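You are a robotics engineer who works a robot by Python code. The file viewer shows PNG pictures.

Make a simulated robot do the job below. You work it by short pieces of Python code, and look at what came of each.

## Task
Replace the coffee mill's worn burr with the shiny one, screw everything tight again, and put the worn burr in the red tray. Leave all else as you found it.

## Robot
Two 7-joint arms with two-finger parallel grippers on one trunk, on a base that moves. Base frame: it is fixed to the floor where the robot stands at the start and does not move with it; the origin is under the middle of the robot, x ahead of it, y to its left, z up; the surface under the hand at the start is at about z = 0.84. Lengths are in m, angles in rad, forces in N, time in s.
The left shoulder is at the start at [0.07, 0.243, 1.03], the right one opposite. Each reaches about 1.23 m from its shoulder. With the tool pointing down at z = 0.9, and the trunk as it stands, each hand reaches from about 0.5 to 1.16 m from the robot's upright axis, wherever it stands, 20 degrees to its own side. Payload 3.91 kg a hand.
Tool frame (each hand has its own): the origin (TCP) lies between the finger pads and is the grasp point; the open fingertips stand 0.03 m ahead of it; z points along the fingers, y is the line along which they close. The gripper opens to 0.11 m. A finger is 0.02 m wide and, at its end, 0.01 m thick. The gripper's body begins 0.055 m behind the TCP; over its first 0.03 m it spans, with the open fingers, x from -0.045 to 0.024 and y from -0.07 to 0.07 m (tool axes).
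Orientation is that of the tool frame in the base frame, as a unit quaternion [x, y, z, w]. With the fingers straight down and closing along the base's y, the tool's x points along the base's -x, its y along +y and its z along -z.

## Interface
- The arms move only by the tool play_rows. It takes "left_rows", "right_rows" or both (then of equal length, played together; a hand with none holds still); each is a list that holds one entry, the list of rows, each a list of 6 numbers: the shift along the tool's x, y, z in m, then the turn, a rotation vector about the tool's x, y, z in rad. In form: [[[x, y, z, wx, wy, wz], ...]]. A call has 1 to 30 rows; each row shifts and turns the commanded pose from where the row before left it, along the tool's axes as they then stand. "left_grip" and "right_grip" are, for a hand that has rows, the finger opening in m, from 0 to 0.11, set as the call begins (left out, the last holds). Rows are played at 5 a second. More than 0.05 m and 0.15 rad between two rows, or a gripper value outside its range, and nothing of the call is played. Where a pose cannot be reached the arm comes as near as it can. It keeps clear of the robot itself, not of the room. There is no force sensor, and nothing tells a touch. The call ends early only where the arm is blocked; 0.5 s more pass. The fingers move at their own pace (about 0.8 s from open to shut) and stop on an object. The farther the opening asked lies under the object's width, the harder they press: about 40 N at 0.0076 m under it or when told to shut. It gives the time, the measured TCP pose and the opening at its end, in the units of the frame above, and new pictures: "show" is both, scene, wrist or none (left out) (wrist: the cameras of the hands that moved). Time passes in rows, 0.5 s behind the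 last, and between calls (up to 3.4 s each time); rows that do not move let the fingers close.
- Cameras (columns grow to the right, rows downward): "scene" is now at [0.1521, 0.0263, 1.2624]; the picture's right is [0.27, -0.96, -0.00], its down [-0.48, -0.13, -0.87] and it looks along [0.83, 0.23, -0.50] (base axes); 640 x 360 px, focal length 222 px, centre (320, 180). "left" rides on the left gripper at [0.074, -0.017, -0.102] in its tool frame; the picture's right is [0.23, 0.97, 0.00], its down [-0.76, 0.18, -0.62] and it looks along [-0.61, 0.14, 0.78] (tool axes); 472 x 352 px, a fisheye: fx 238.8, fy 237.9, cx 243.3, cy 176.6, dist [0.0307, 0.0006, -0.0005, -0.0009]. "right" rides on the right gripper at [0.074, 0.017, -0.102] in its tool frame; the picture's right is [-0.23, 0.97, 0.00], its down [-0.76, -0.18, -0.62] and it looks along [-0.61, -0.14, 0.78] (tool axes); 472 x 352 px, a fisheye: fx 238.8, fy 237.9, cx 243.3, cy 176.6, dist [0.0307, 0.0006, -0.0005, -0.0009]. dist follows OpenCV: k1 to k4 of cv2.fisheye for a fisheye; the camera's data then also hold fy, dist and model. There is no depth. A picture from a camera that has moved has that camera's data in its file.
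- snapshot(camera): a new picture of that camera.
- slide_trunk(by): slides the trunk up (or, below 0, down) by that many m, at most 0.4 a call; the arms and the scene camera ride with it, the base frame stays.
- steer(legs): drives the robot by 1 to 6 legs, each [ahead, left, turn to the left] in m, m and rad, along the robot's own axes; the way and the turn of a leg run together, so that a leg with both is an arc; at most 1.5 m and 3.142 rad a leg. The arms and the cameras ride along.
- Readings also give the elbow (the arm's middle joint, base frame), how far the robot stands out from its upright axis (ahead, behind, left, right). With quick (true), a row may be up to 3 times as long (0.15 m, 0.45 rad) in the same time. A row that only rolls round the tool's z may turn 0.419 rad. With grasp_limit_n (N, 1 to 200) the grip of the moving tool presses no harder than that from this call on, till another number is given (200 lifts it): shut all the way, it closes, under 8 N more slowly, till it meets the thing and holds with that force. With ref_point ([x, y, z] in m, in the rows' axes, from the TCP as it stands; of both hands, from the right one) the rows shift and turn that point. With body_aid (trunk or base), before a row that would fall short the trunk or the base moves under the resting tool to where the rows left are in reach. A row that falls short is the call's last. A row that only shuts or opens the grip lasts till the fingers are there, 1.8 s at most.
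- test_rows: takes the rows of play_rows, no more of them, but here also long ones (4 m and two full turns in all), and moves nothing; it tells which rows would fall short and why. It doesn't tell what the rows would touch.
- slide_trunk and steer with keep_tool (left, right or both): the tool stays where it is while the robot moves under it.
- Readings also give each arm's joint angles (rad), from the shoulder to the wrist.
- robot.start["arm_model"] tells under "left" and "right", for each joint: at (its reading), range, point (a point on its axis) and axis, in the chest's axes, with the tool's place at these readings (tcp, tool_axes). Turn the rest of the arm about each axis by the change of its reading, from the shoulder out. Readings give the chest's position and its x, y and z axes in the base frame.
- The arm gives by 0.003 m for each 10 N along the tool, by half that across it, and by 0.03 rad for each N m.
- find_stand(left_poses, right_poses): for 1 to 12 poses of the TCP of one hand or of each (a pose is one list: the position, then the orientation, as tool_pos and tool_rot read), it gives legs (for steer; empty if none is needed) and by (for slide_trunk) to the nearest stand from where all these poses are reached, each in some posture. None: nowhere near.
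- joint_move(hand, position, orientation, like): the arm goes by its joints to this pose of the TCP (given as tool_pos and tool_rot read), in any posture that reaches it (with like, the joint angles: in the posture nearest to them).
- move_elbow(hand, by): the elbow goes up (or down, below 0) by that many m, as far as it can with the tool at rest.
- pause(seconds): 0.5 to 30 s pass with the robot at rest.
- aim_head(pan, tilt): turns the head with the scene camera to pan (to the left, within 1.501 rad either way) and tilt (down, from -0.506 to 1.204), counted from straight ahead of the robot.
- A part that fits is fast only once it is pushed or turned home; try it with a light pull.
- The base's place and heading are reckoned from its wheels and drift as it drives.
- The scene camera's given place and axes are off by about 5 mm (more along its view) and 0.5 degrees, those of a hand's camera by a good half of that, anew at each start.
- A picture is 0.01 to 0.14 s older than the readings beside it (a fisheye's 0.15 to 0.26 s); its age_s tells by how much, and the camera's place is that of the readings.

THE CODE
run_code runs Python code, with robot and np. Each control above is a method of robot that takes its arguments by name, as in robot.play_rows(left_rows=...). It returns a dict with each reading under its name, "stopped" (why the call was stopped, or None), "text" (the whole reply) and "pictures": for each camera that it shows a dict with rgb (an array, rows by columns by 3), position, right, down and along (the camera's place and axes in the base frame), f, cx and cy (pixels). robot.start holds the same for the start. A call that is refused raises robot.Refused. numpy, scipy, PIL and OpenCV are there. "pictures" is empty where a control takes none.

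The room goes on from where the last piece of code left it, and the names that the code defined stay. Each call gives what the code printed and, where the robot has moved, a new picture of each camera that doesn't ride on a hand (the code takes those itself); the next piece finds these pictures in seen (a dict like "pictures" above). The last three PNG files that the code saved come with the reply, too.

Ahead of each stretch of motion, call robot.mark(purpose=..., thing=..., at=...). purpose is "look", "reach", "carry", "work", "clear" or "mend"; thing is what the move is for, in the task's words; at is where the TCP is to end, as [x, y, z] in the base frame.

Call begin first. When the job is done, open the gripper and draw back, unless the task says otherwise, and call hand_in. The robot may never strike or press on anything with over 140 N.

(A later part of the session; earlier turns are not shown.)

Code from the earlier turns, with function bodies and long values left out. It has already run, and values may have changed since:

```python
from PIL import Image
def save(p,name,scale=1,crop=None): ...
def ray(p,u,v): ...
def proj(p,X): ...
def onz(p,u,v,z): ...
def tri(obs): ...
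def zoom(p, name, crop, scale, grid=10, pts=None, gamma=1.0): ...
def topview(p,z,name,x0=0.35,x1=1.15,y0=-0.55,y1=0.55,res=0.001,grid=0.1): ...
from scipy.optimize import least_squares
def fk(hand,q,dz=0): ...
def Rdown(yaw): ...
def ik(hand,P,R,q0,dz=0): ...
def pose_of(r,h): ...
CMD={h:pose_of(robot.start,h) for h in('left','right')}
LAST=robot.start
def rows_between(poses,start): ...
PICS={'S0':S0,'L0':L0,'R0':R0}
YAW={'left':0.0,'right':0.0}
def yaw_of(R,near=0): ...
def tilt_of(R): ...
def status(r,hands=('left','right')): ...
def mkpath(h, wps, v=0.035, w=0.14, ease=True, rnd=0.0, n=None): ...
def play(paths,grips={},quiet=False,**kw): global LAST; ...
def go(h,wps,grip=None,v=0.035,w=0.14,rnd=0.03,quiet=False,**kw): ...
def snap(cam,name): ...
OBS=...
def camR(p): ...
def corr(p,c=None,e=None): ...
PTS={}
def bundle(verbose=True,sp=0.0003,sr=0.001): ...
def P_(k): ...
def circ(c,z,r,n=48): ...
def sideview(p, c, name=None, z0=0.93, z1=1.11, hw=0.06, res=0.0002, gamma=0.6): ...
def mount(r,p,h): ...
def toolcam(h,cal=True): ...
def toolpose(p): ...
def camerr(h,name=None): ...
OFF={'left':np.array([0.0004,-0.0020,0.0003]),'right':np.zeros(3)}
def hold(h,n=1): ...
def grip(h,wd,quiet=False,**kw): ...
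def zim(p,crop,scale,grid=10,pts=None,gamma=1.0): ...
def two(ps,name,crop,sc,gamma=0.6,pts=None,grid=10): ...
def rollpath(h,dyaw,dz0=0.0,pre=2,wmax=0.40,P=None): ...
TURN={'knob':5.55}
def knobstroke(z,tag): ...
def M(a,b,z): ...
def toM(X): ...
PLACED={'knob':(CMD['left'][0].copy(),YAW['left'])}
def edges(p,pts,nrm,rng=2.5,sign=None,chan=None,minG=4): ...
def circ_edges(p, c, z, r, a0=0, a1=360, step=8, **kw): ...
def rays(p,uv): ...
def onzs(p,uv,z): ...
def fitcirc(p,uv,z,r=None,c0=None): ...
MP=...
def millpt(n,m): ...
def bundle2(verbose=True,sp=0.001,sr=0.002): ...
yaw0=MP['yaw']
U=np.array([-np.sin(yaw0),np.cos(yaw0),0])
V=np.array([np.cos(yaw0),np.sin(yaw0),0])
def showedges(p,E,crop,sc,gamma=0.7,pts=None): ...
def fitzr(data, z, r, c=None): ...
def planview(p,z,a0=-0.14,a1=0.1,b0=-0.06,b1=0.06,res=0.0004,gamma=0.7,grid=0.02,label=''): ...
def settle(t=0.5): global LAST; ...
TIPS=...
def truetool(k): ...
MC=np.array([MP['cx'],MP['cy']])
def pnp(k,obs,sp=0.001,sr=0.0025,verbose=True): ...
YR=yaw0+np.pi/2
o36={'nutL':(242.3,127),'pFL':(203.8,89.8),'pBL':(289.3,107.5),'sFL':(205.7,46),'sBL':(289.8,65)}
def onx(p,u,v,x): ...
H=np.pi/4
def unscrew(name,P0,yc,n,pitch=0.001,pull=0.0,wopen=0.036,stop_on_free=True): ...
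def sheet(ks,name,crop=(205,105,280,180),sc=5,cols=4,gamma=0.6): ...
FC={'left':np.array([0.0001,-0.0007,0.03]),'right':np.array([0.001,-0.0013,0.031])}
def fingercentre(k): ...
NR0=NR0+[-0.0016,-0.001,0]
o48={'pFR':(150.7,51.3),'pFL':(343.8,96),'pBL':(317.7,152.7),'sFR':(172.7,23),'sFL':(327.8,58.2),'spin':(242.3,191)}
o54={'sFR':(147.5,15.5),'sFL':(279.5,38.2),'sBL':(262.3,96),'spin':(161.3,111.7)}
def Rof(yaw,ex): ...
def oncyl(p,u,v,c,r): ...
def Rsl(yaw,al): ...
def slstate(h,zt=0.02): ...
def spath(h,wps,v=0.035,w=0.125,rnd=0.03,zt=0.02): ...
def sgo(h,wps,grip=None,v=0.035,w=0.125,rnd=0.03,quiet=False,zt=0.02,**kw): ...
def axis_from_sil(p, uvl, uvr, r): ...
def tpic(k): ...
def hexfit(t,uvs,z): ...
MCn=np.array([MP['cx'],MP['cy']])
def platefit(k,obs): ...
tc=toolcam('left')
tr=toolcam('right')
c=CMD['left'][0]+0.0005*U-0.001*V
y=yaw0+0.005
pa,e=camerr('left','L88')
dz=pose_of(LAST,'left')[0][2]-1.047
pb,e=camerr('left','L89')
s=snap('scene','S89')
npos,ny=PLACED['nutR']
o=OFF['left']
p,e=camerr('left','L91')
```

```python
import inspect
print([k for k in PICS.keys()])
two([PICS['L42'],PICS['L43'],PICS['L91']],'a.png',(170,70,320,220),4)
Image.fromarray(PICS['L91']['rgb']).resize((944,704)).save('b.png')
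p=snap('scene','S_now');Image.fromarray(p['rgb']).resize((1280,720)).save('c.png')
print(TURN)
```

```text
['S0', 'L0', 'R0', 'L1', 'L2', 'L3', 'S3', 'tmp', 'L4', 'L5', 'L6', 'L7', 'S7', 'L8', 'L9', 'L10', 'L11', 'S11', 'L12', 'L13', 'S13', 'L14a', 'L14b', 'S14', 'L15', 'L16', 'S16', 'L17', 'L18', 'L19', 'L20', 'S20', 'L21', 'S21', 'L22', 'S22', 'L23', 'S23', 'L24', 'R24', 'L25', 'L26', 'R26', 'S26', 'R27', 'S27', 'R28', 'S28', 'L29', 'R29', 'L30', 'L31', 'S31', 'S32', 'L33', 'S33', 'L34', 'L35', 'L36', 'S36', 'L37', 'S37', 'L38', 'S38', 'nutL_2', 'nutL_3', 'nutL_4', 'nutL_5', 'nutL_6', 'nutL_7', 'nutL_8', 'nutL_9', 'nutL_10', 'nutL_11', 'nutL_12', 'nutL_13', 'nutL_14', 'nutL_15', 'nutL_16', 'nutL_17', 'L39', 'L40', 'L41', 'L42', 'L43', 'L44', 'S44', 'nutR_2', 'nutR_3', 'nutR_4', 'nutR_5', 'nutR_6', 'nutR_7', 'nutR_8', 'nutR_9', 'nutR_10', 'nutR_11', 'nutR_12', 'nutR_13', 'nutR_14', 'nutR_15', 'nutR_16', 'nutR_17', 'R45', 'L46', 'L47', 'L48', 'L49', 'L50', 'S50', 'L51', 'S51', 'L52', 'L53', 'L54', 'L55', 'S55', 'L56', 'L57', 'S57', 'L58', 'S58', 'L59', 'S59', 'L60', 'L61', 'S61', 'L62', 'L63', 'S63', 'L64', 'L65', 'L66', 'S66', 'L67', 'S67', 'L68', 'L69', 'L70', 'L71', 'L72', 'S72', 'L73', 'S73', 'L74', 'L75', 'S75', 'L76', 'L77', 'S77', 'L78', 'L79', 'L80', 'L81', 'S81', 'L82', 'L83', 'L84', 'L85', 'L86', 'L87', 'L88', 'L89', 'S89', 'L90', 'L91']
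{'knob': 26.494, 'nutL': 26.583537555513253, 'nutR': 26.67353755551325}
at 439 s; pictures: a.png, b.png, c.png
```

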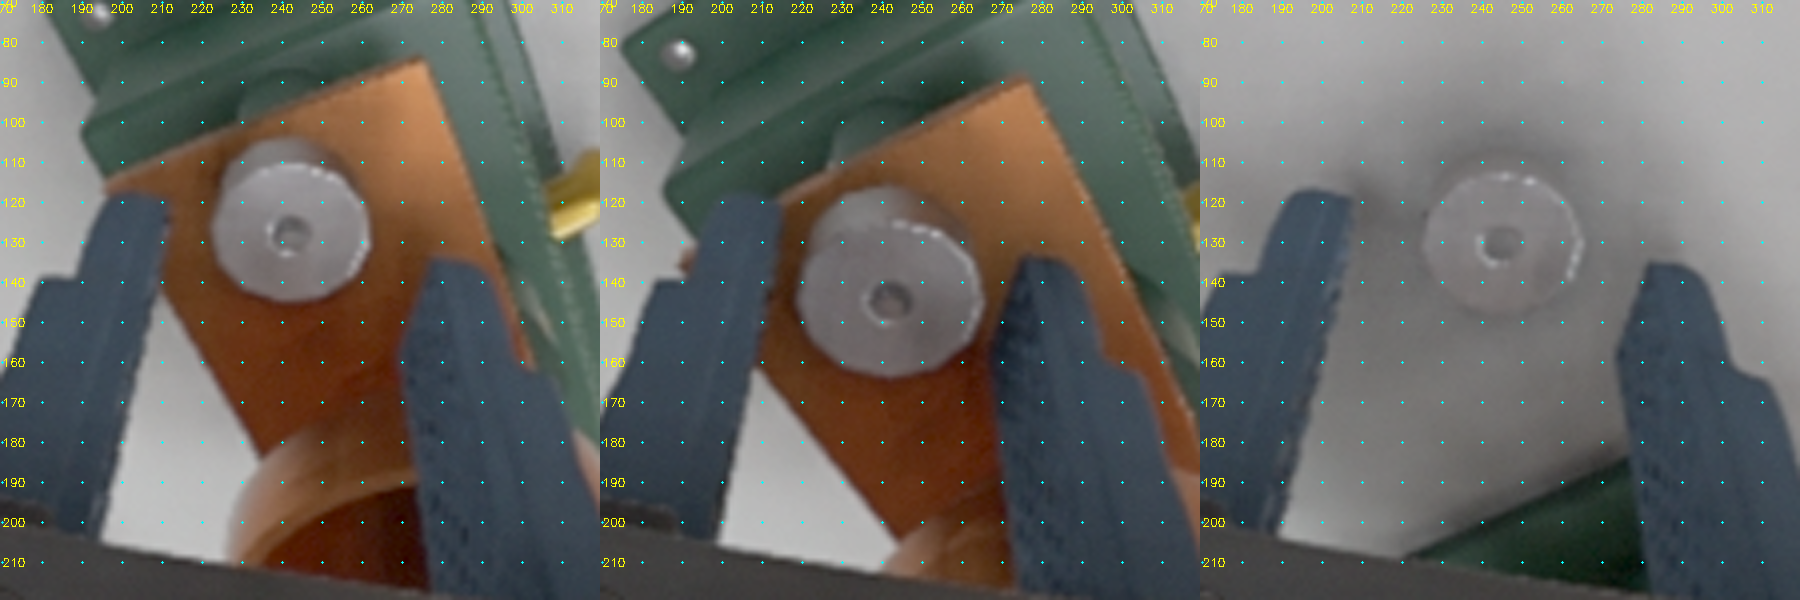

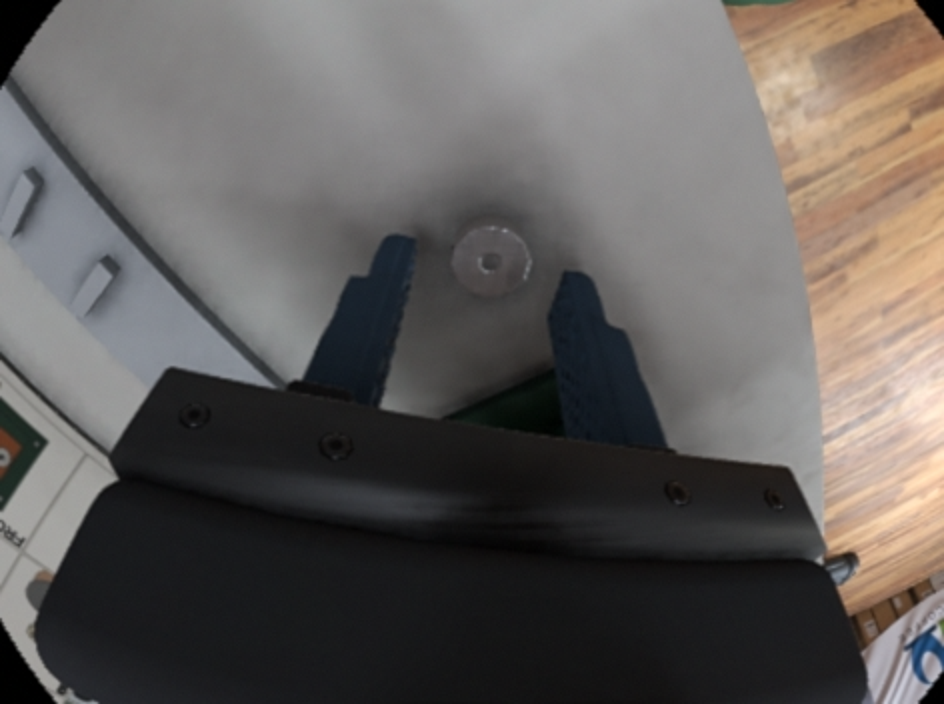

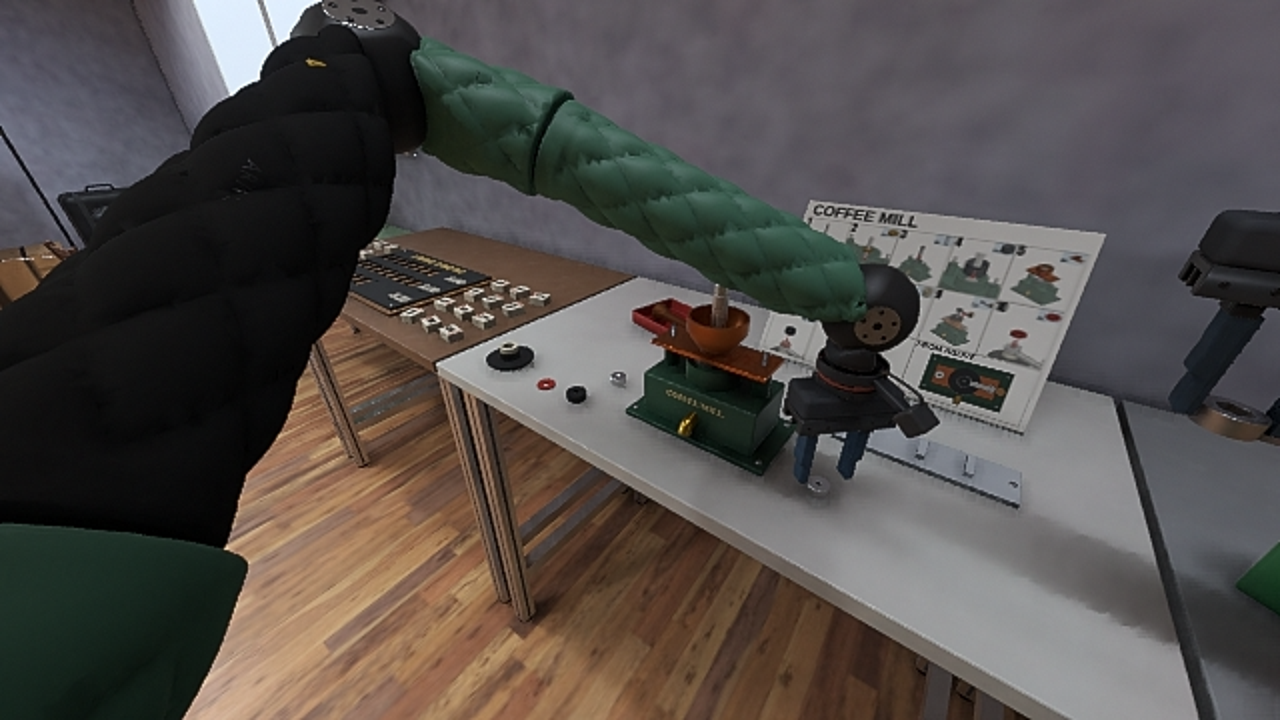

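```python
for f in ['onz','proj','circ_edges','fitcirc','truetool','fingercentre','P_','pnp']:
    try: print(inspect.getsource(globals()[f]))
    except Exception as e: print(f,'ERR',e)
t=tpic('L91')
for z in (0.039,0.041,0.043): print(z,onz(t,(245,130.5),z))
print(PTS)
status(LAST)
```

```text
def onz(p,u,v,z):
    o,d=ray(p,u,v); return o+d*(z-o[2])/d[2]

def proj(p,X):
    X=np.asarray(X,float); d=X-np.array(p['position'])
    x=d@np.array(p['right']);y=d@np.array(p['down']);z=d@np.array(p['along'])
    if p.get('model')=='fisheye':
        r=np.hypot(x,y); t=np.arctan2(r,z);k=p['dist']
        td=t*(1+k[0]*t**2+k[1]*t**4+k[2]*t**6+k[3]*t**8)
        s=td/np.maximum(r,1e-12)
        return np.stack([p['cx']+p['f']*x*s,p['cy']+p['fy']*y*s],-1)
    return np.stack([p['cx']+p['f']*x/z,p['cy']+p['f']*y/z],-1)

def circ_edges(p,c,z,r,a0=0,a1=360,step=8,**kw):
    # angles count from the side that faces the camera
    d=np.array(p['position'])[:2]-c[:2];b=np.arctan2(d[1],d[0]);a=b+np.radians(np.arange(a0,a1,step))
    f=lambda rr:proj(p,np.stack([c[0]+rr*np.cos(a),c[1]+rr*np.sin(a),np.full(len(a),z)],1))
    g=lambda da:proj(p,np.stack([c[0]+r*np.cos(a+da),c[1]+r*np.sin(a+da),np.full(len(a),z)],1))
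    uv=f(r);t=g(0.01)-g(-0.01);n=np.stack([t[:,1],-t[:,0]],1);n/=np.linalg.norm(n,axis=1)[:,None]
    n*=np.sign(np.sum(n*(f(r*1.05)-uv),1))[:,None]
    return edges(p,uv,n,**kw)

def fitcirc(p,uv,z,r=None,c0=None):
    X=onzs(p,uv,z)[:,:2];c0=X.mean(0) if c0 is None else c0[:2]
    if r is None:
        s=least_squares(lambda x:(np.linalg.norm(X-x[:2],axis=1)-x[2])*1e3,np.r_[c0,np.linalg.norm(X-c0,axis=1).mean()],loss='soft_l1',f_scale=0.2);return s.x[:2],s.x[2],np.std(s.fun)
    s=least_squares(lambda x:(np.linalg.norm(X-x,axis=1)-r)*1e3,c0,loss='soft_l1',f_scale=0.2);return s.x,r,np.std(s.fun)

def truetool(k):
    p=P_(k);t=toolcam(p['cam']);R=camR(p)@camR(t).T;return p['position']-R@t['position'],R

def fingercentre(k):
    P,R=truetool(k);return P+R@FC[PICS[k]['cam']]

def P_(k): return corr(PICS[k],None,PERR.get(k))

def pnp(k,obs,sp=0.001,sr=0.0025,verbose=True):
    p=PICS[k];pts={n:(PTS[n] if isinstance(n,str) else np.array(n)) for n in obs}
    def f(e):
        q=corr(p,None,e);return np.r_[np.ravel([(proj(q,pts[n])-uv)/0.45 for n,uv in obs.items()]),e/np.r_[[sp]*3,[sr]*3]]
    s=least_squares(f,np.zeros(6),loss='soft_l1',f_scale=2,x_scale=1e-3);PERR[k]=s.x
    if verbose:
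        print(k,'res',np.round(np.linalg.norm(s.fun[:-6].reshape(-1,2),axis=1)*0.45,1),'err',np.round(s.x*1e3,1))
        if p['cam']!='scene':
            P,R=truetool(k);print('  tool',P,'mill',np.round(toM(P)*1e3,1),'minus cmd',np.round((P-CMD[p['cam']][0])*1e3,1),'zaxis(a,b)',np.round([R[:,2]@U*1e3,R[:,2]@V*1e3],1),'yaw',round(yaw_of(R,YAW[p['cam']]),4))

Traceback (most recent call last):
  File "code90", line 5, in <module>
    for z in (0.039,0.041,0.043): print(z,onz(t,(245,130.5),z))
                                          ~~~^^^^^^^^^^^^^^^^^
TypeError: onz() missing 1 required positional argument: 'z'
at 439 s; pictures: none, as the robot has not moved
```

```python
t=tpic('L91')
for z in (0.039,0.041,0.043): print(z,onz(t,245,130.5,z))
print('L43',onz(tpic('L43'),241.5,144.5,0.021), 'L42',onz(tpic('L42'),242,128,0.041))
print(PTS)
status(LAST)
print(FC)
two([PICS['nutR_2'],PICS['nutR_16'],PICS['nutR_17']],'a.png',(190,90,300,200),5)
two([PICS['L44'],PICS['L46'],PICS['L47']],'b.png',(170,70,320,220),4)
```

```text
0.039 [0.002  0.0006 0.039 ]
0.041 [0.001  0.0008 0.041 ]
0.043 [-0.      0.0011  0.043 ]
L43 [ 0.0013 -0.0015  0.021 ] L42 [ 0.0024 -0.0016  0.041 ]
{'knob': array([0.7132, 0.068 , 1.0816]), 'nutL': array([0.7403, 0.1348, 0.979 ]), 'nutR': array([0.6861, 0.0012, 0.979 ]), 'pFR': array([ 0.6496, -0.0015,  0.9615]), 'pFL': array([0.716 , 0.1621, 0.9615]), 'pBR': array([ 0.7103, -0.0261,  0.9615]), 'pBL': array([0.7767, 0.1375, 0.9615]), 'sFL': array([0.7054, 0.1826, 0.8458]), 'sFR': array([ 0.6277, -0.0088,  0.8458]), 'sBR': array([ 0.721 , -0.0466,  0.8458]), 'sBL': array([0.7986, 0.1448, 0.8458]), 'nb': array([ 0.7401, -0.1597,  0.9815]), 'stL': array([ 0.7514, -0.1305,  0.8443]), 'stR': array([ 0.6751, -0.3214,  0.8447]), 'spin': array([0.7132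, 0.068 , 1.0788]), 'studL': array([0.7403, 0.1351, 0.98  ]), 'studR': array([0.6861, 0.0011, 0.98  ]), 'brass': array([0.7132, 0.0681, 0.92  ])}
t=439.2 left P=[ 0.6048 -0.0823  0.8985] dP(mm)=[ 0.9 -2.6 -1.2] yaw=0.399 dR(mrad)=[-2. -0. -3.] w=0.0457 j=[ 2.1   0.32 -2.    2.02  1.94 -1.15  1.91]
t=439.2 right P=[ 0.5085 -0.3031  1.0985] dP(mm)=[-1.  -0.5 -1.5] yaw=-0.384 dR(mrad)=[ 2.  2. -0.] w=0.0335 j=[ 2.03  1.17 -1.47  2.27 -1.09  1.84 -1.58]
{'left': array([ 0.    , -0.0007,  0.03  ]), 'right': array([ 0.0008, -0.0012,  0.03  ])}
at 439 s; pictures: a.png, b.png
```

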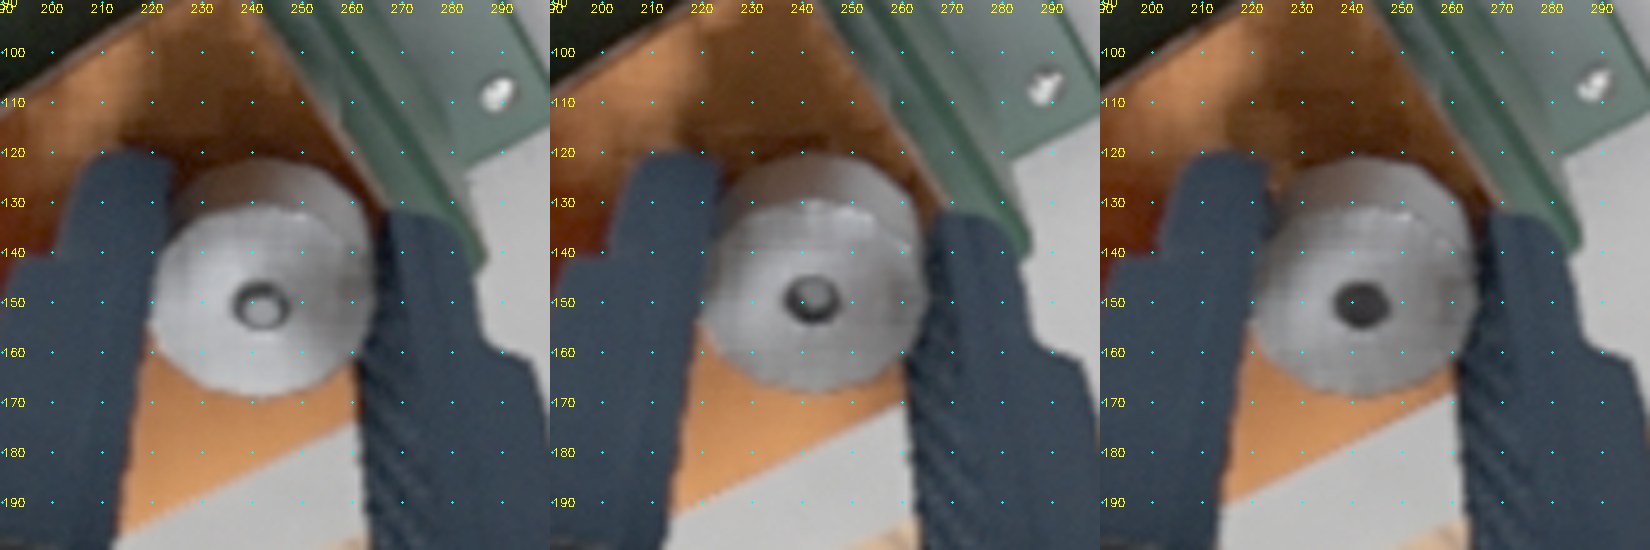

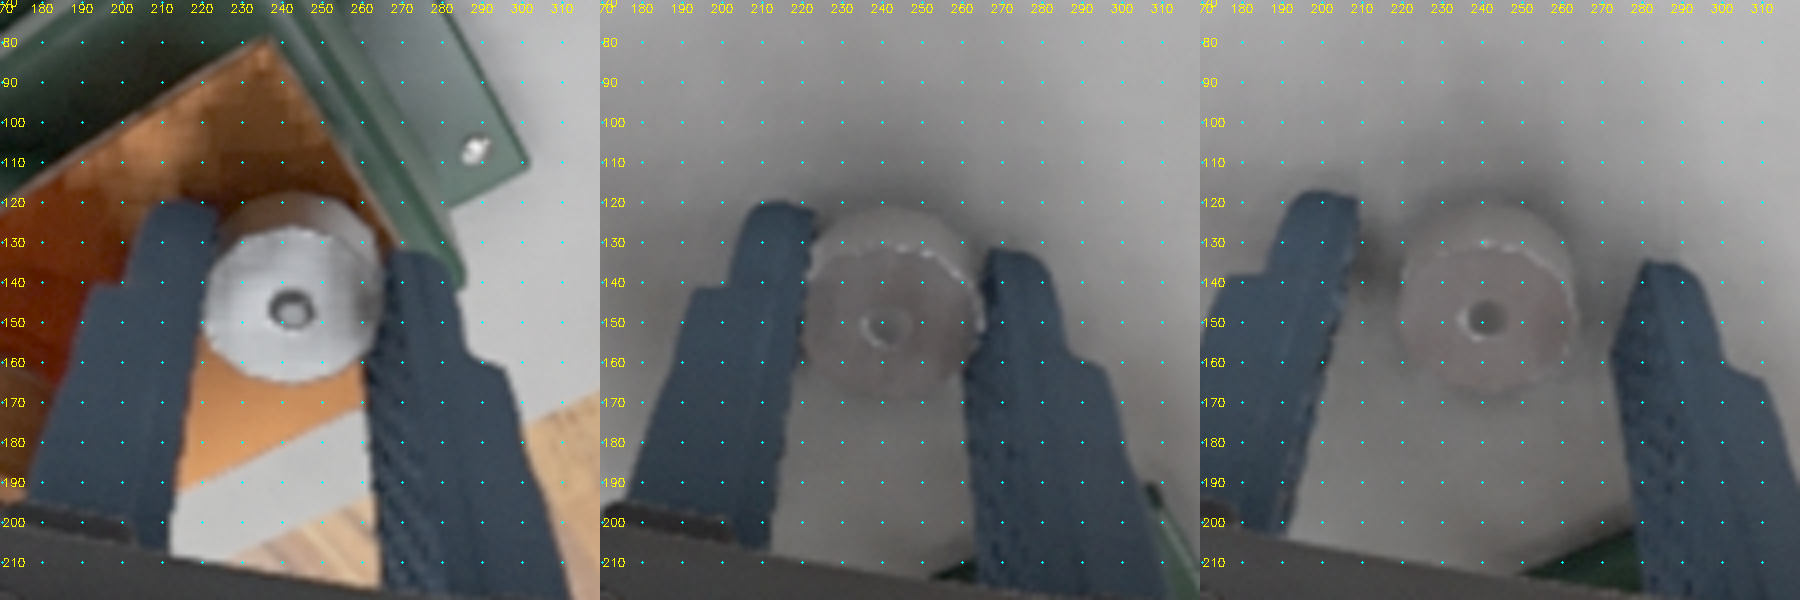

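```python
Pn=PLACED['nutR'][0]+[0,0,0.001]
robot.mark(purpose='reach',thing='right thumb nut',at=[float(x) for x in Pn])
r=go('left',[(Pn,YAW['left'])],grip=0.040,v=0.012)
r=grip('left',0.0)
snap('left','L92')
two([PICS['L46'],PICS['L92']],'a.png',(190,90,300,200),6)
```

```text
t=440.2 left P=[ 0.6045 -0.0828  0.8753] dP(mm)=[ 0.6 -3.1 -0.4] yaw=0.403 dR(mrad)=[0. 0. 1.] w=0.0398 j=[ 2.09  0.31 -2.03  2.02  1.92 -1.12  1.92]
t=441.0 left P=[ 0.6049 -0.0824  0.875 ] dP(mm)=[ 1.  -2.7 -0.7] yaw=0.403 dR(mrad)=[2. 0. 1.] w=0.0261 j=[ 2.08  0.31 -2.03  2.02  1.92 -1.12  1.92]
at 441 s; pictures: scene, a.png
```

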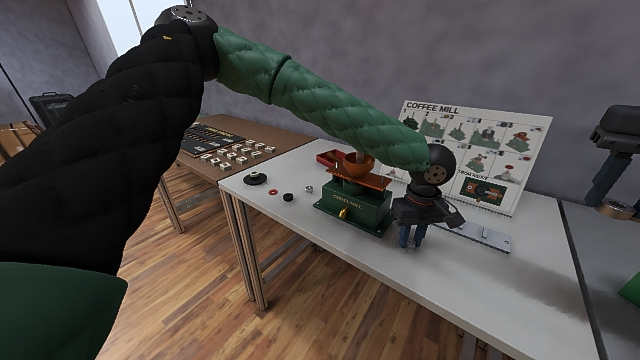

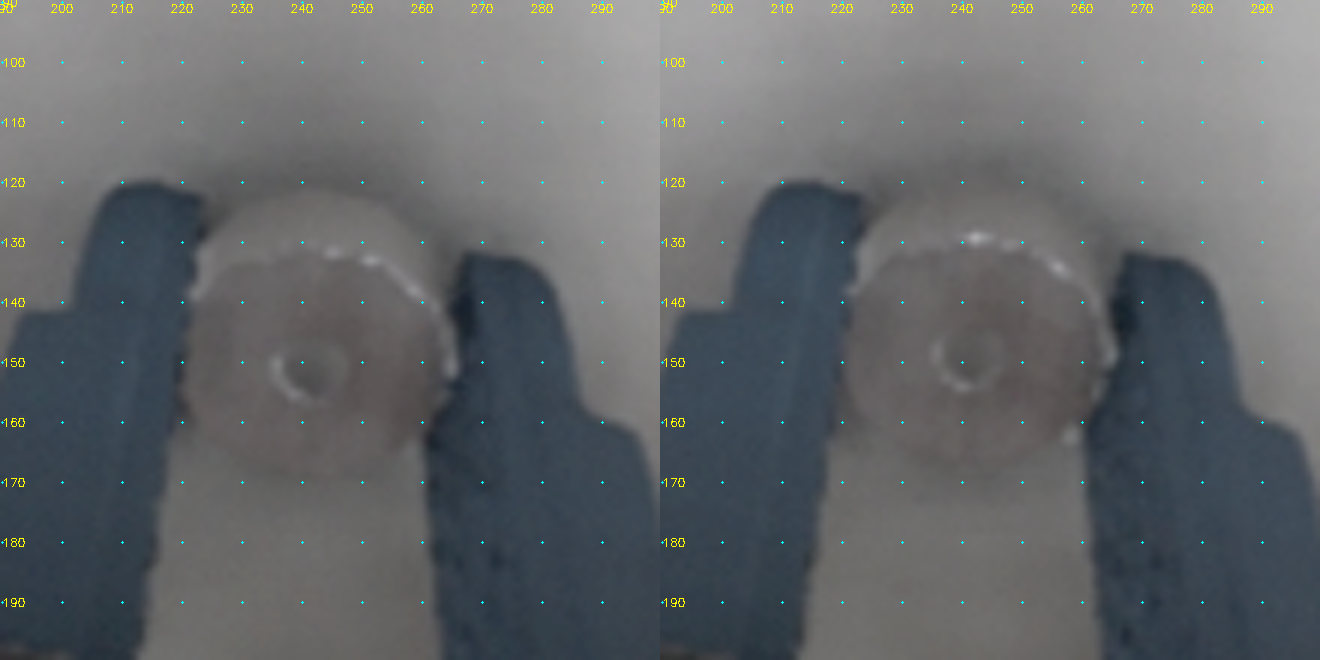

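```python
Pa=np.r_[NR0[:2],1.0235]
robot.mark(purpose='carry',thing='right thumb nut',at=[float(NR0[0]),float(NR0[1]),1.003])
P0=CMD['left'][0].copy()
wps=[(P0+[0,0,0.03],YAW['left']+0.05),(np.r_[P0[:2]*0.85+NR0[:2]*0.15,1.045],YR-0.05),(np.r_[NR0[:2],1.045],YR+H-0.05),(Pa,YR+H)]
path=mkpath('left',wps,v=0.03,w=0.14,rnd=0.03)
print(len(path));print(robot.test_rows(left_rows=[rows_between([(x[0],x[1]) for x in path],CMD['left'])])['text'])
```

```text
14
every row is in reach
at 441 s; pictures: scene
```

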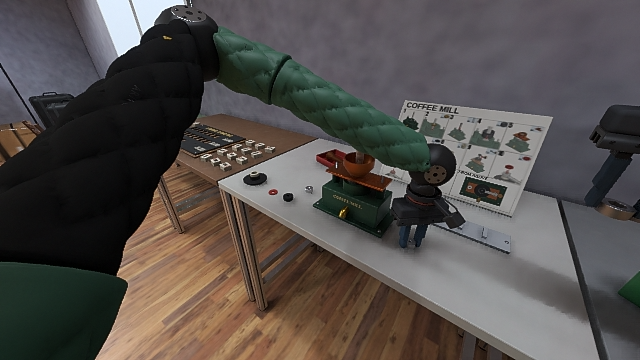

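```python
r=play({'left':path})
settle();status(LAST,['left'])
p=snap('left','L93');snap('scene','S93')
zoom(p,'a.png',(150,40,350,220),6,gamma=0.7,pts=[PTS[k] for k in ('pFR','pBR','sFR','sBR','studR')])
zoom(PICS['S93'],'b.png',(340,130,420,210),10,gamma=0.7)
Image.fromarray(p['rgb']).resize((944,704)).save('c.png')
```

```text
t=444.3 left P=[0.687  0.0017 1.0211] dP(mm)=[ 0.7 -2.3 -2.4] yaw=1.968 dR(mrad)=[ 7. -7. -4.] w=0.0261 j=[ 2.44  0.33 -2.28  1.87  2.32 -1.11  3.02]
t=444.8 left P=[0.6869 0.0016 1.0214] dP(mm)=[ 0.6 -2.4 -2.1] yaw=1.967 dR(mrad)=[ 6. -6. -6.] w=0.0261 j=[ 2.44  0.33 -2.28  1.87  2.32 -1.11  3.02]
at 445 s; pictures: scene, a.png, b.png, c.png
```

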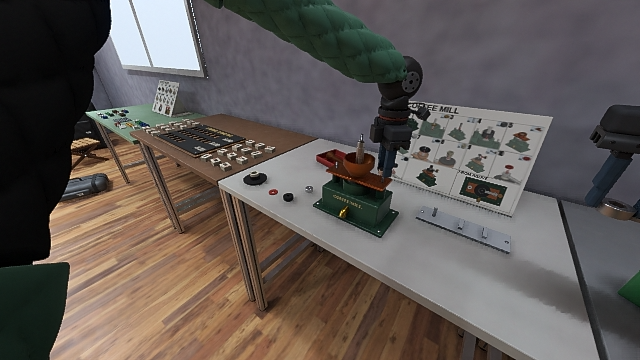

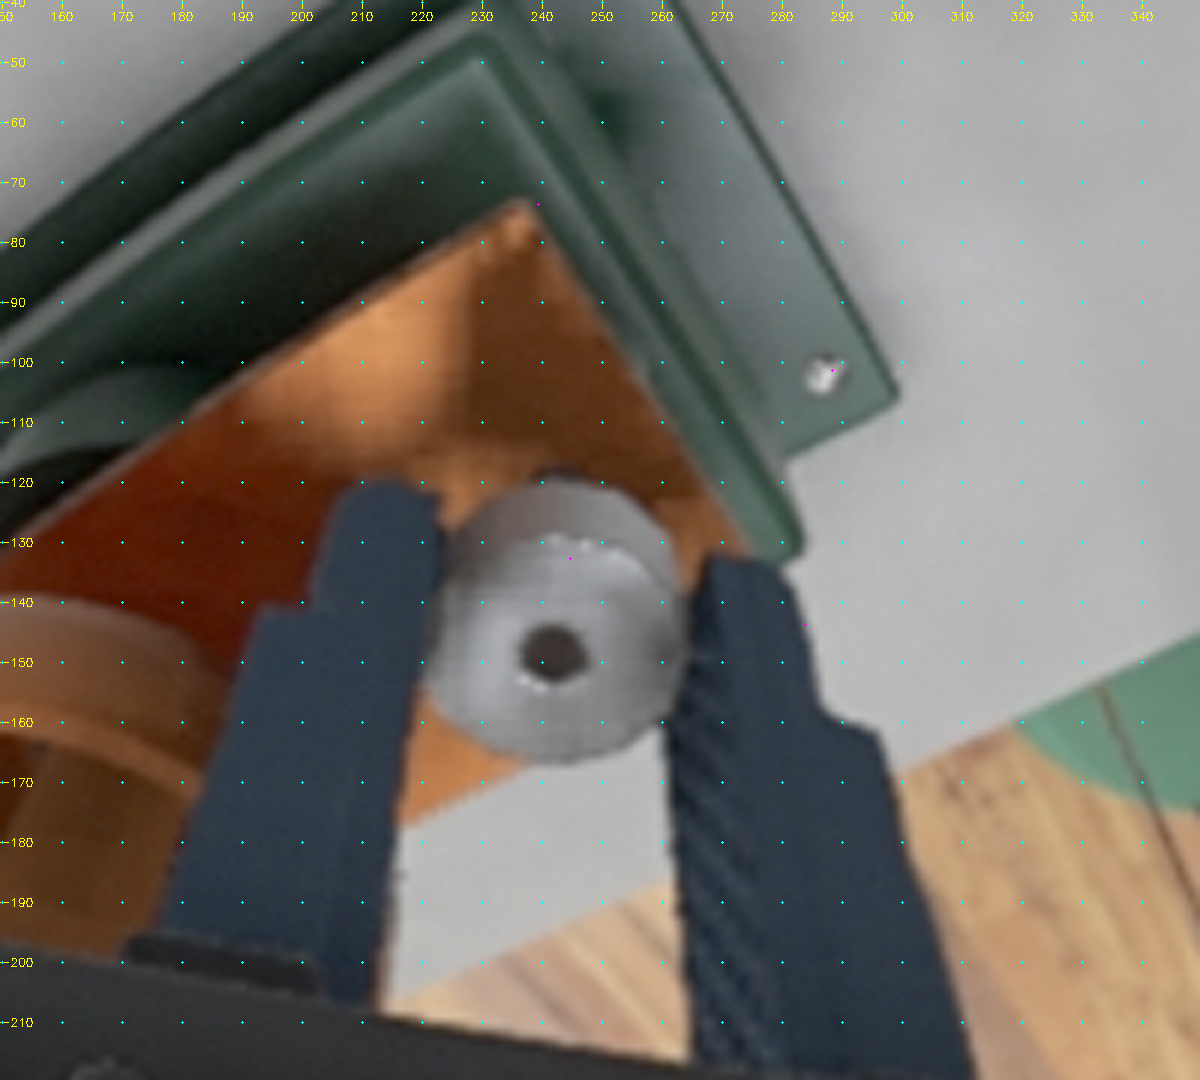

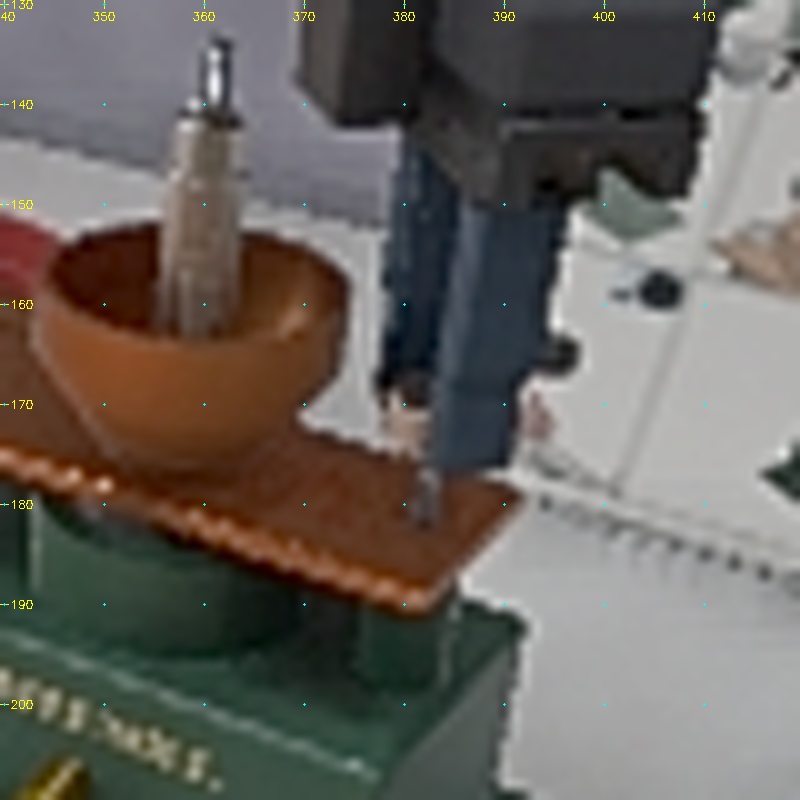

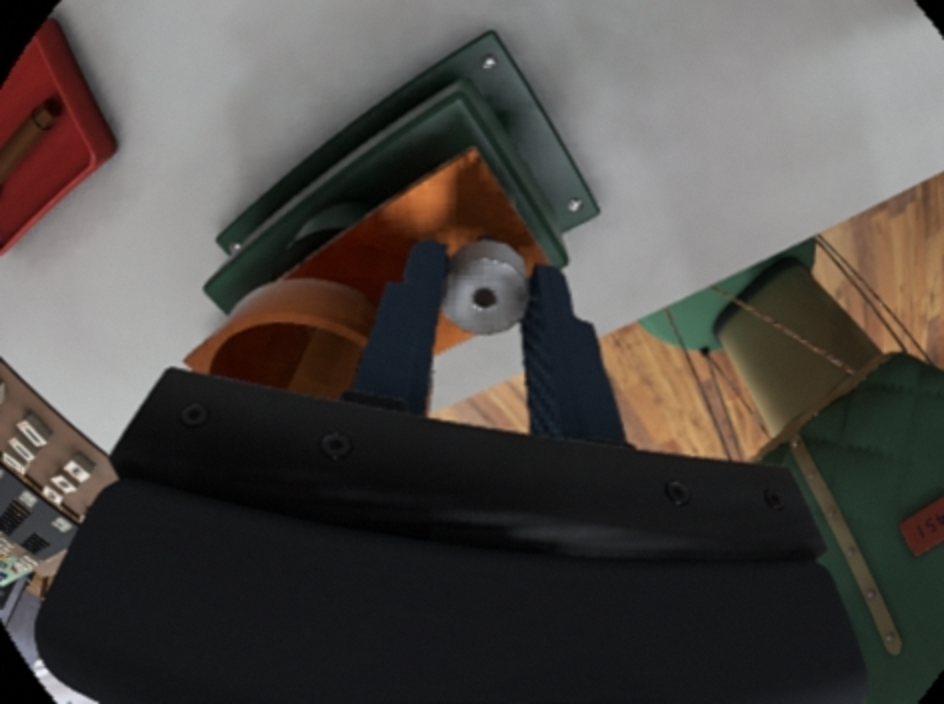

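```python
two([PICS['nutR_16'],PICS['nutR_17'],PICS['L93']],'a.png',(225,20,305,130),7,gamma=0.7)
two([PICS['nutR_16'],PICS['nutR_17'],PICS['L93']],'b.png',(85,105,165,195),7,gamma=0.7)
for k in ('nutR_16','nutR_17','L93'):
    print(k,{n:np.round(proj(P_(k),PTS[n]),1) for n in ('pBR','sFR','sBR','sBL','pBL')})
```

```text
nutR_16 {'pBR': array([236.8,  79.4]), 'sFR': array([289. , 106.3]), 'sBR': array([243.1,  29.5]), 'sBL': array([109.5, 128.5]), 'pBL': array([ 80.8, 191.6])}
nutR_17 {'pBR': array([238.8,  78.9]), 'sFR': array([289.5, 105.8]), 'sBR': array([244.7,  30.4]), 'sBL': array([112.8, 126.9]), 'pBL': array([ 84.9, 188. ])}
L93 {'pBR': array([238.5,  74.9]), 'sFR': array([288.2, 102.3]), 'sBR': array([244.7,  30.6]), 'sBL': array([118.2, 123.5]), 'pBL': array([ 92.2, 180.2])}
at 445 s; pictures: a.png, b.png
```

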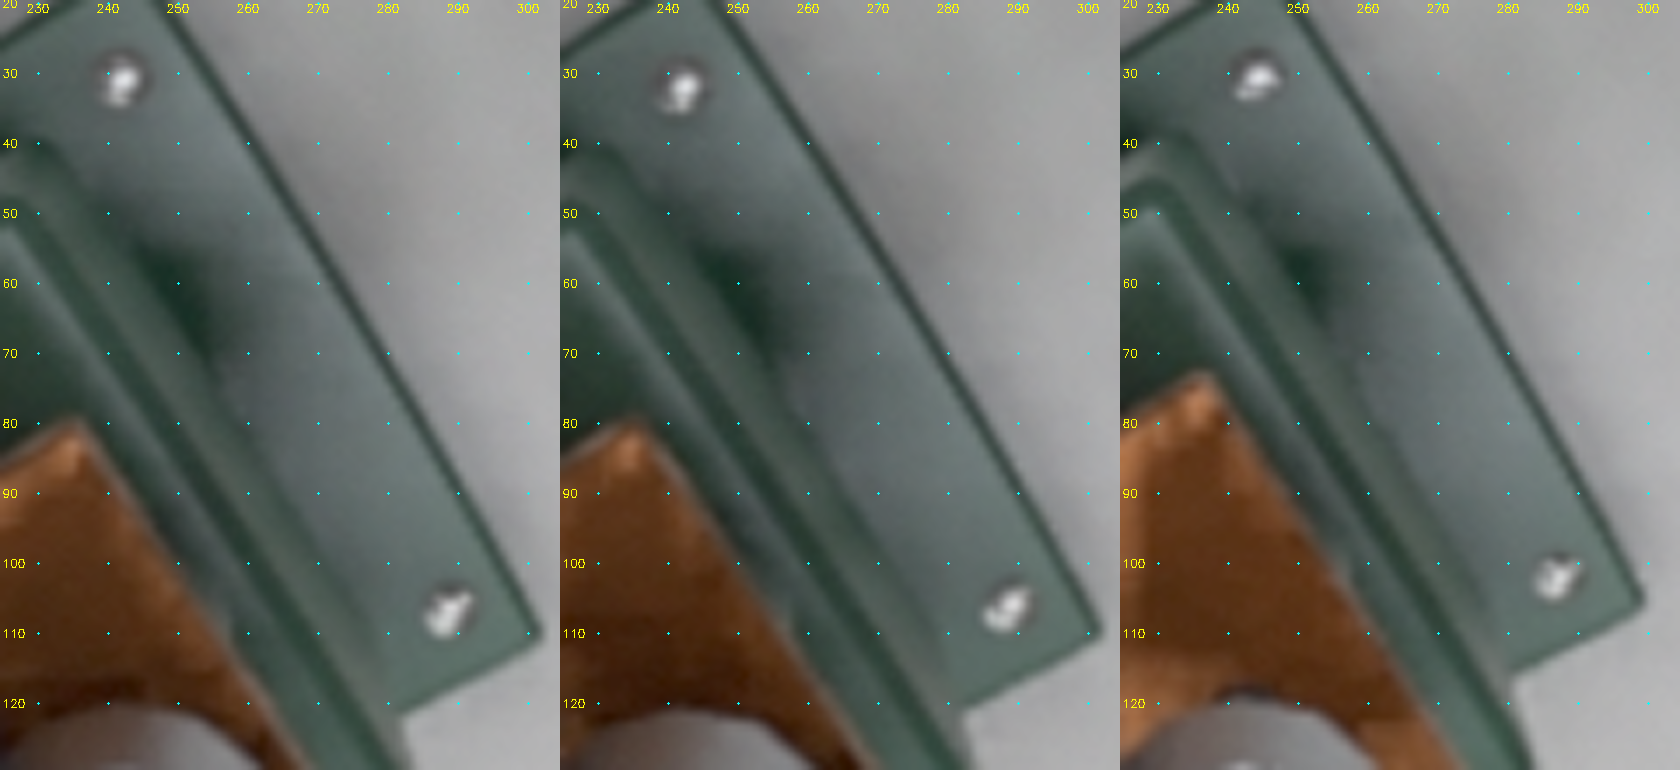

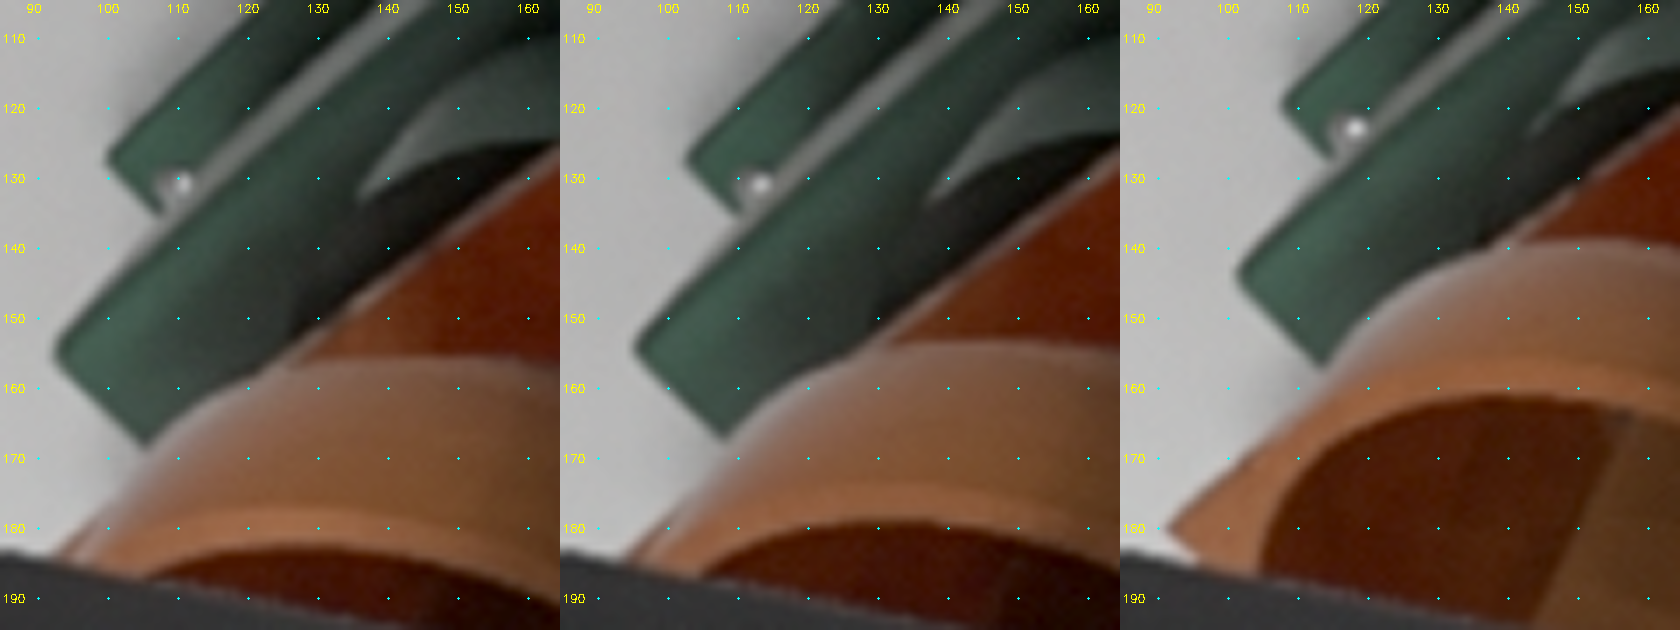

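```python
pnp('nutR_16',{'pBR':(235.6,78.8),'sFR':(288.8,106.6),'sBR':(242,31),'sBL':(110.3,131.2)})
pnp('nutR_17',{'pBR':(235.5,78.7),'sFR':(288.5,106.4),'sBR':(242,32.1),'sBL':(112.7,131.2)})
pnp('L93',{'pBR':(236.6,72),'sFR':(286.9,102),'sBR':(244.2,30.3),'sBL':(117.6,123.2),'pBL':(90.3,179.8)})
for k,uv,zt in (('nutR_16',(242,149.5),0.0185),('nutR_17',(242,150.5),0.018),('L93',(241.8,148.5),0.0185)):
    P,R=truetool(k);c=onz(tpic(k),*uv,zt);print(k,c,'top',np.round(toM(P+R@c)*1e3,1),'bottom',np.round(toM(P+R@(c+[0,0,0.0175]))*1e3,1))
print(np.round(toM(PTS['studR'])*1e3,1), proj(P_('L93'),np.r_[PTS['studR'][:2],0.9615]))
```

```text
nutR_16 res [1.  0.2 0.7 1.5] err [ 0.7  0.7 -0.4  4.7 -2.7  5.1]
  tool [0.6854 0.0006 1.0016] mill [ -72.9   -0.5 1001.6] minus cmd [ -0.9  -3.3 -21.9] zaxis(a,b) [-2.7  1.3] yaw 1.9672
nutR_17 res [1.2 0.5 0.7 2.2] err [ 1.7  0.4 -0.1  5.7 -2.5  8. ]
  tool [ 0.686  -0.0006  1.0068] mill [ -73.8    0.5 1006.8] minus cmd [ -0.3  -4.5 -16.7] zaxis(a,b) [-1.2  4.7] yaw 1.9661
L93 res [1.4 0.5 0.8 0.4 0.4] err [ 1.   1.1  1.   2.2  0.7 -0.2]
  tool [ 0.6853 -0.0001  1.0203] mill [ -73.6   -0.4 1020.3] minus cmd [-1.  -4.  -3.2] zaxis(a,b) [6.8 7.3] yaw 1.9676
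nutR_16 [-0.0006 -0.0007  0.0185] top [-72.1  -0.3 983.1] bottom [-72.1  -0.3 965.6]
nutR_17 [-0.001  -0.0006  0.018 ] top [-72.7   0.3 988.8] bottom [-72.8   0.4 971.3]
L93 [ 0.0001 -0.001   0.0185] top [ -72.9    0.5 1001.8] bottom [-72.8   0.7 984.3]
[-72.3   0.  980. ] [242.4502 121.1306]
at 445 s; pictures: none, as the robot has not moved
```

```python
Pq=np.r_[NR0[:2],1.0145]+0.0003*U-0.0003*V
r=go('left',[(Pq,YR+H)],v=0.004)
p=snap('left','L94')
c=onz(tpic('L94'),241.8,148.5,0.0185)
two([PICS['L93'],PICS['L94']],'a.png',(190,60,310,180),6)
```

```text
t=445.8 left P=[0.6865 0.002  1.0145] dP(mm)=[ 0.4 -2.4  0. ] yaw=1.967 dR(mrad)=[ 6. -6. -6.] w=0.0261 j=[ 2.44  0.32 -2.3   1.87  2.32 -1.1   3.02]
at 446 s; pictures: scene, a.png
```

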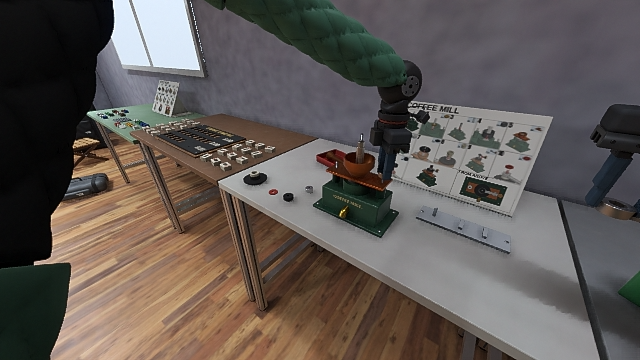

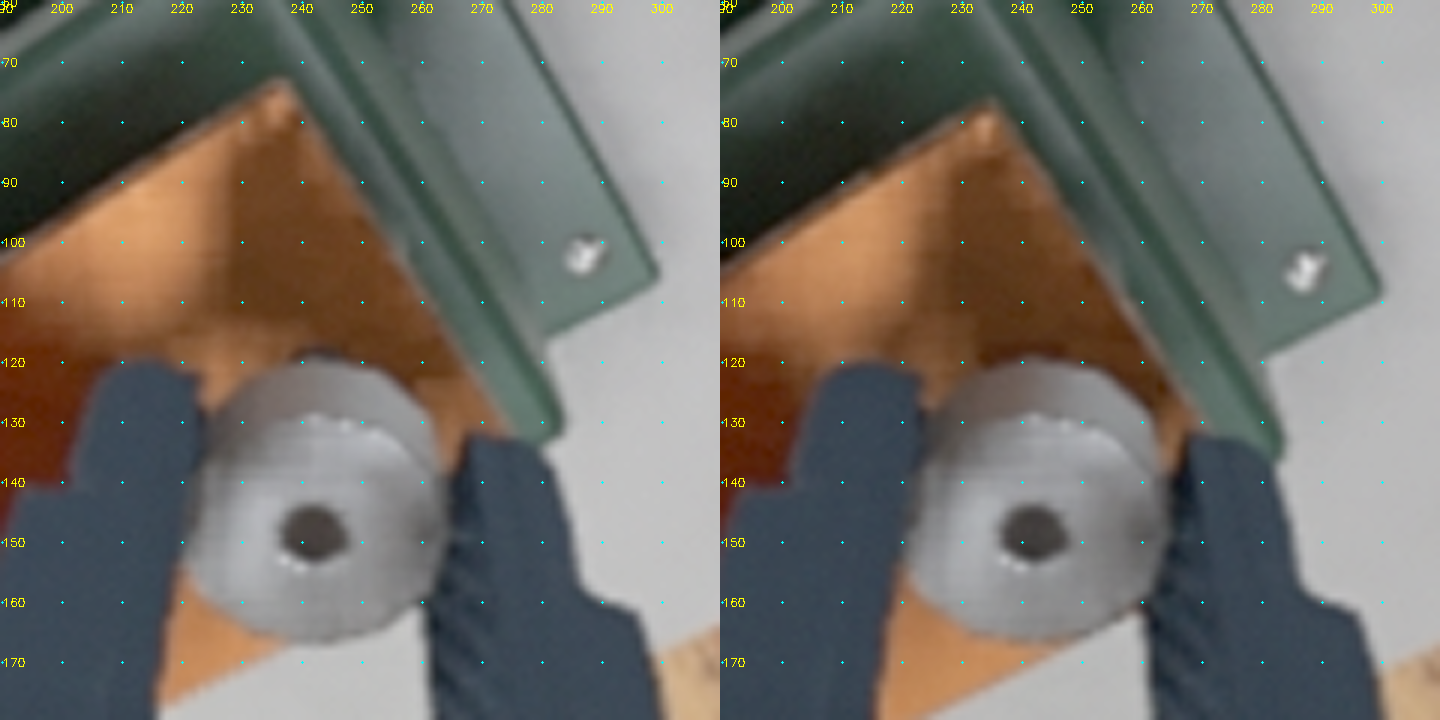

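```python
Pq=np.r_[NR0[:2],1.0005]
r=go('left',[(Pq,YR+H)],v=0.004)
p=snap('left','L95')
two([PICS['nutR_16'],PICS['L94'],PICS['L95']],'a.png',(195,60,305,180),5)
```

```text
t=447.3 left P=[0.6867 0.002  1.0038] dP(mm)=[ 0.4 -2.   3.3] yaw=1.968 dR(mrad)=[ 2. -4. -4.] w=0.0261 j=[ 2.44  0.31 -2.32  1.88  2.33 -1.07  3.01]
at 447 s; pictures: scene, a.png
```

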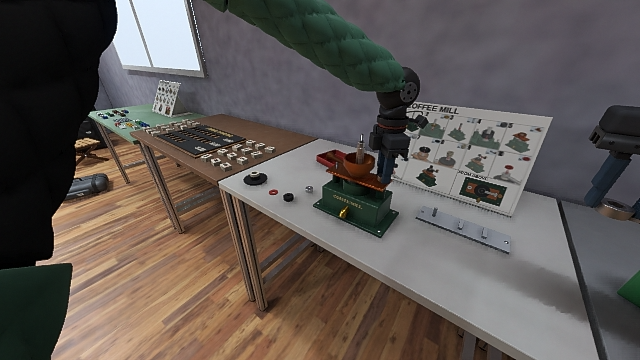

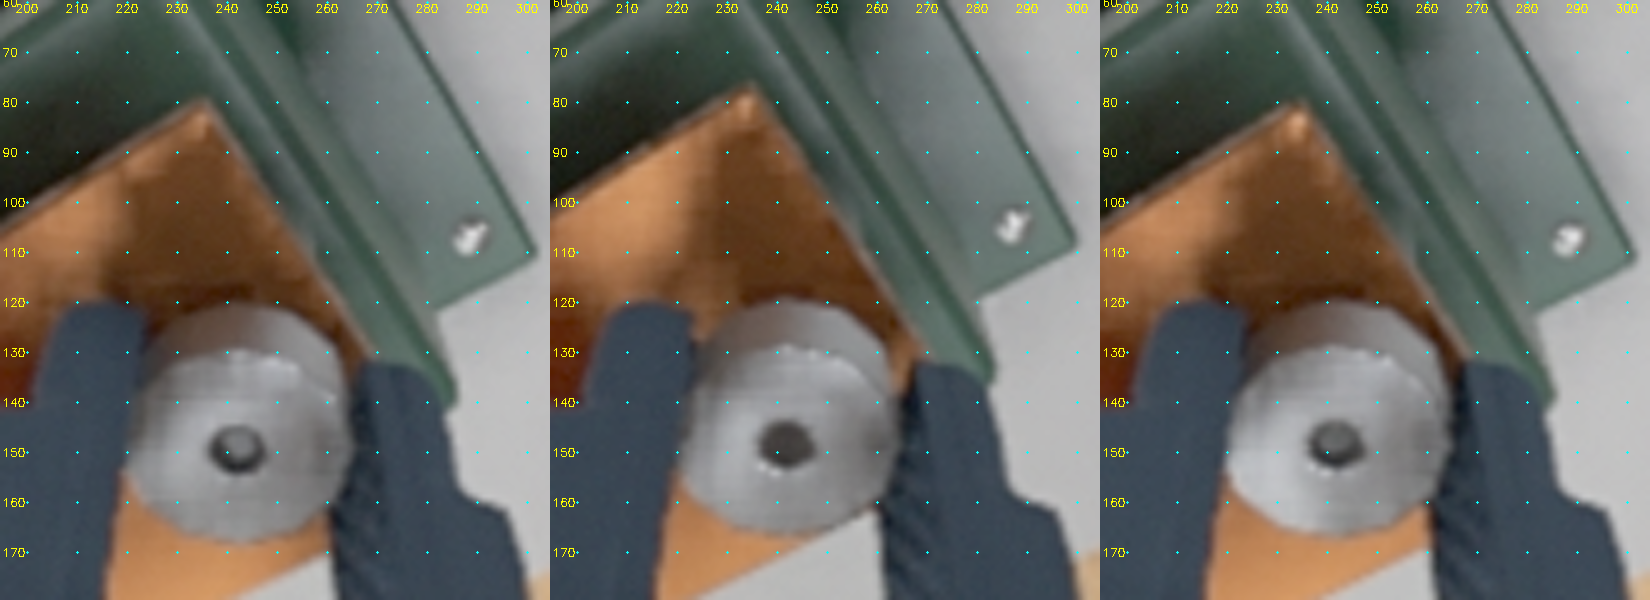

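```python
DONE={'nutR':0.0,'nutL':0.0,'knob':0.0}
def report(name,r,extra=''):
    k='%s_in%d'%(name,len([x for x in PICS if x.startswith(name+'_in')])+1);snap('left',k)
    P,R=pose_of(r,'left')
    print(k,'turns %.2f'%(DONE[name]/2/np.pi),'z %.4f'%P[2],'dP',np.round((P-CMD['left'][0])*1e3,1),'yawerr %.3f'%(yaw_of(R,YAW['left'])-YAW['left']),'w',r['left_width'],'t',r['clock'],extra)
    return k
def screw(name,P0,yc,n,total=4.2,pitch=0.001,press=0.0,wopen=0.036,lim=0.015):
    ks=[]
    for i in range(n):
        z=pitch*max(0,total-DONE[name]/(2*np.pi))
        ra=play({'left':rollpath('left',yc+H-YAW['left'],wmax=0.36,P=P0+[0,0,z])},{'left':wopen},quiet=True)
        if ra['stopped']:break
        rb=play({'left':rollpath('left',-2*H,wmax=0.36,dz0=-press)},{'left':0.0},quiet=True);DONE[name]+=2*H
        ks.append(report(name,rb,'open z %.4f'%pose_of(ra,'left')[0][2]))
        if rb['stopped']:break
        if yaw_of(pose_of(rb,'left')[1],YAW['left'])-YAW['left']>lim:print('lagging');break
    return ks
robot.mark(purpose='work',thing='right thumb nut',at=[float(x) for x in NR0])
r=play({'left':rollpath('left',-2*H,pre=0,wmax=0.30)},quiet=True);DONE['nutR']+=2*H
ks=['L95',report('nutR',r)]
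ks+=screw('nutR',NR0,YR,2,press=0.002)
sheet(ks,'a.png')
```

```text
nutR_in1 turns 0.25 z 1.0036 dP [ 0.1 -1.9  3.1] yawerr 0.001 w 0.0261 t 449.1 
nutR_in2 turns 0.50 z 1.0003 dP [-0.3 -2.   0.6] yawerr -0.001 w 0.026 t 454.3 open z 1.0005
nutR_in3 turns 0.75 z 0.9998 dP [-0.6 -2.8  0.3] yawerr 0.003 w 0.0258 t 459.2 open z 1.0006
at 459 s; pictures: scene, a.png
```

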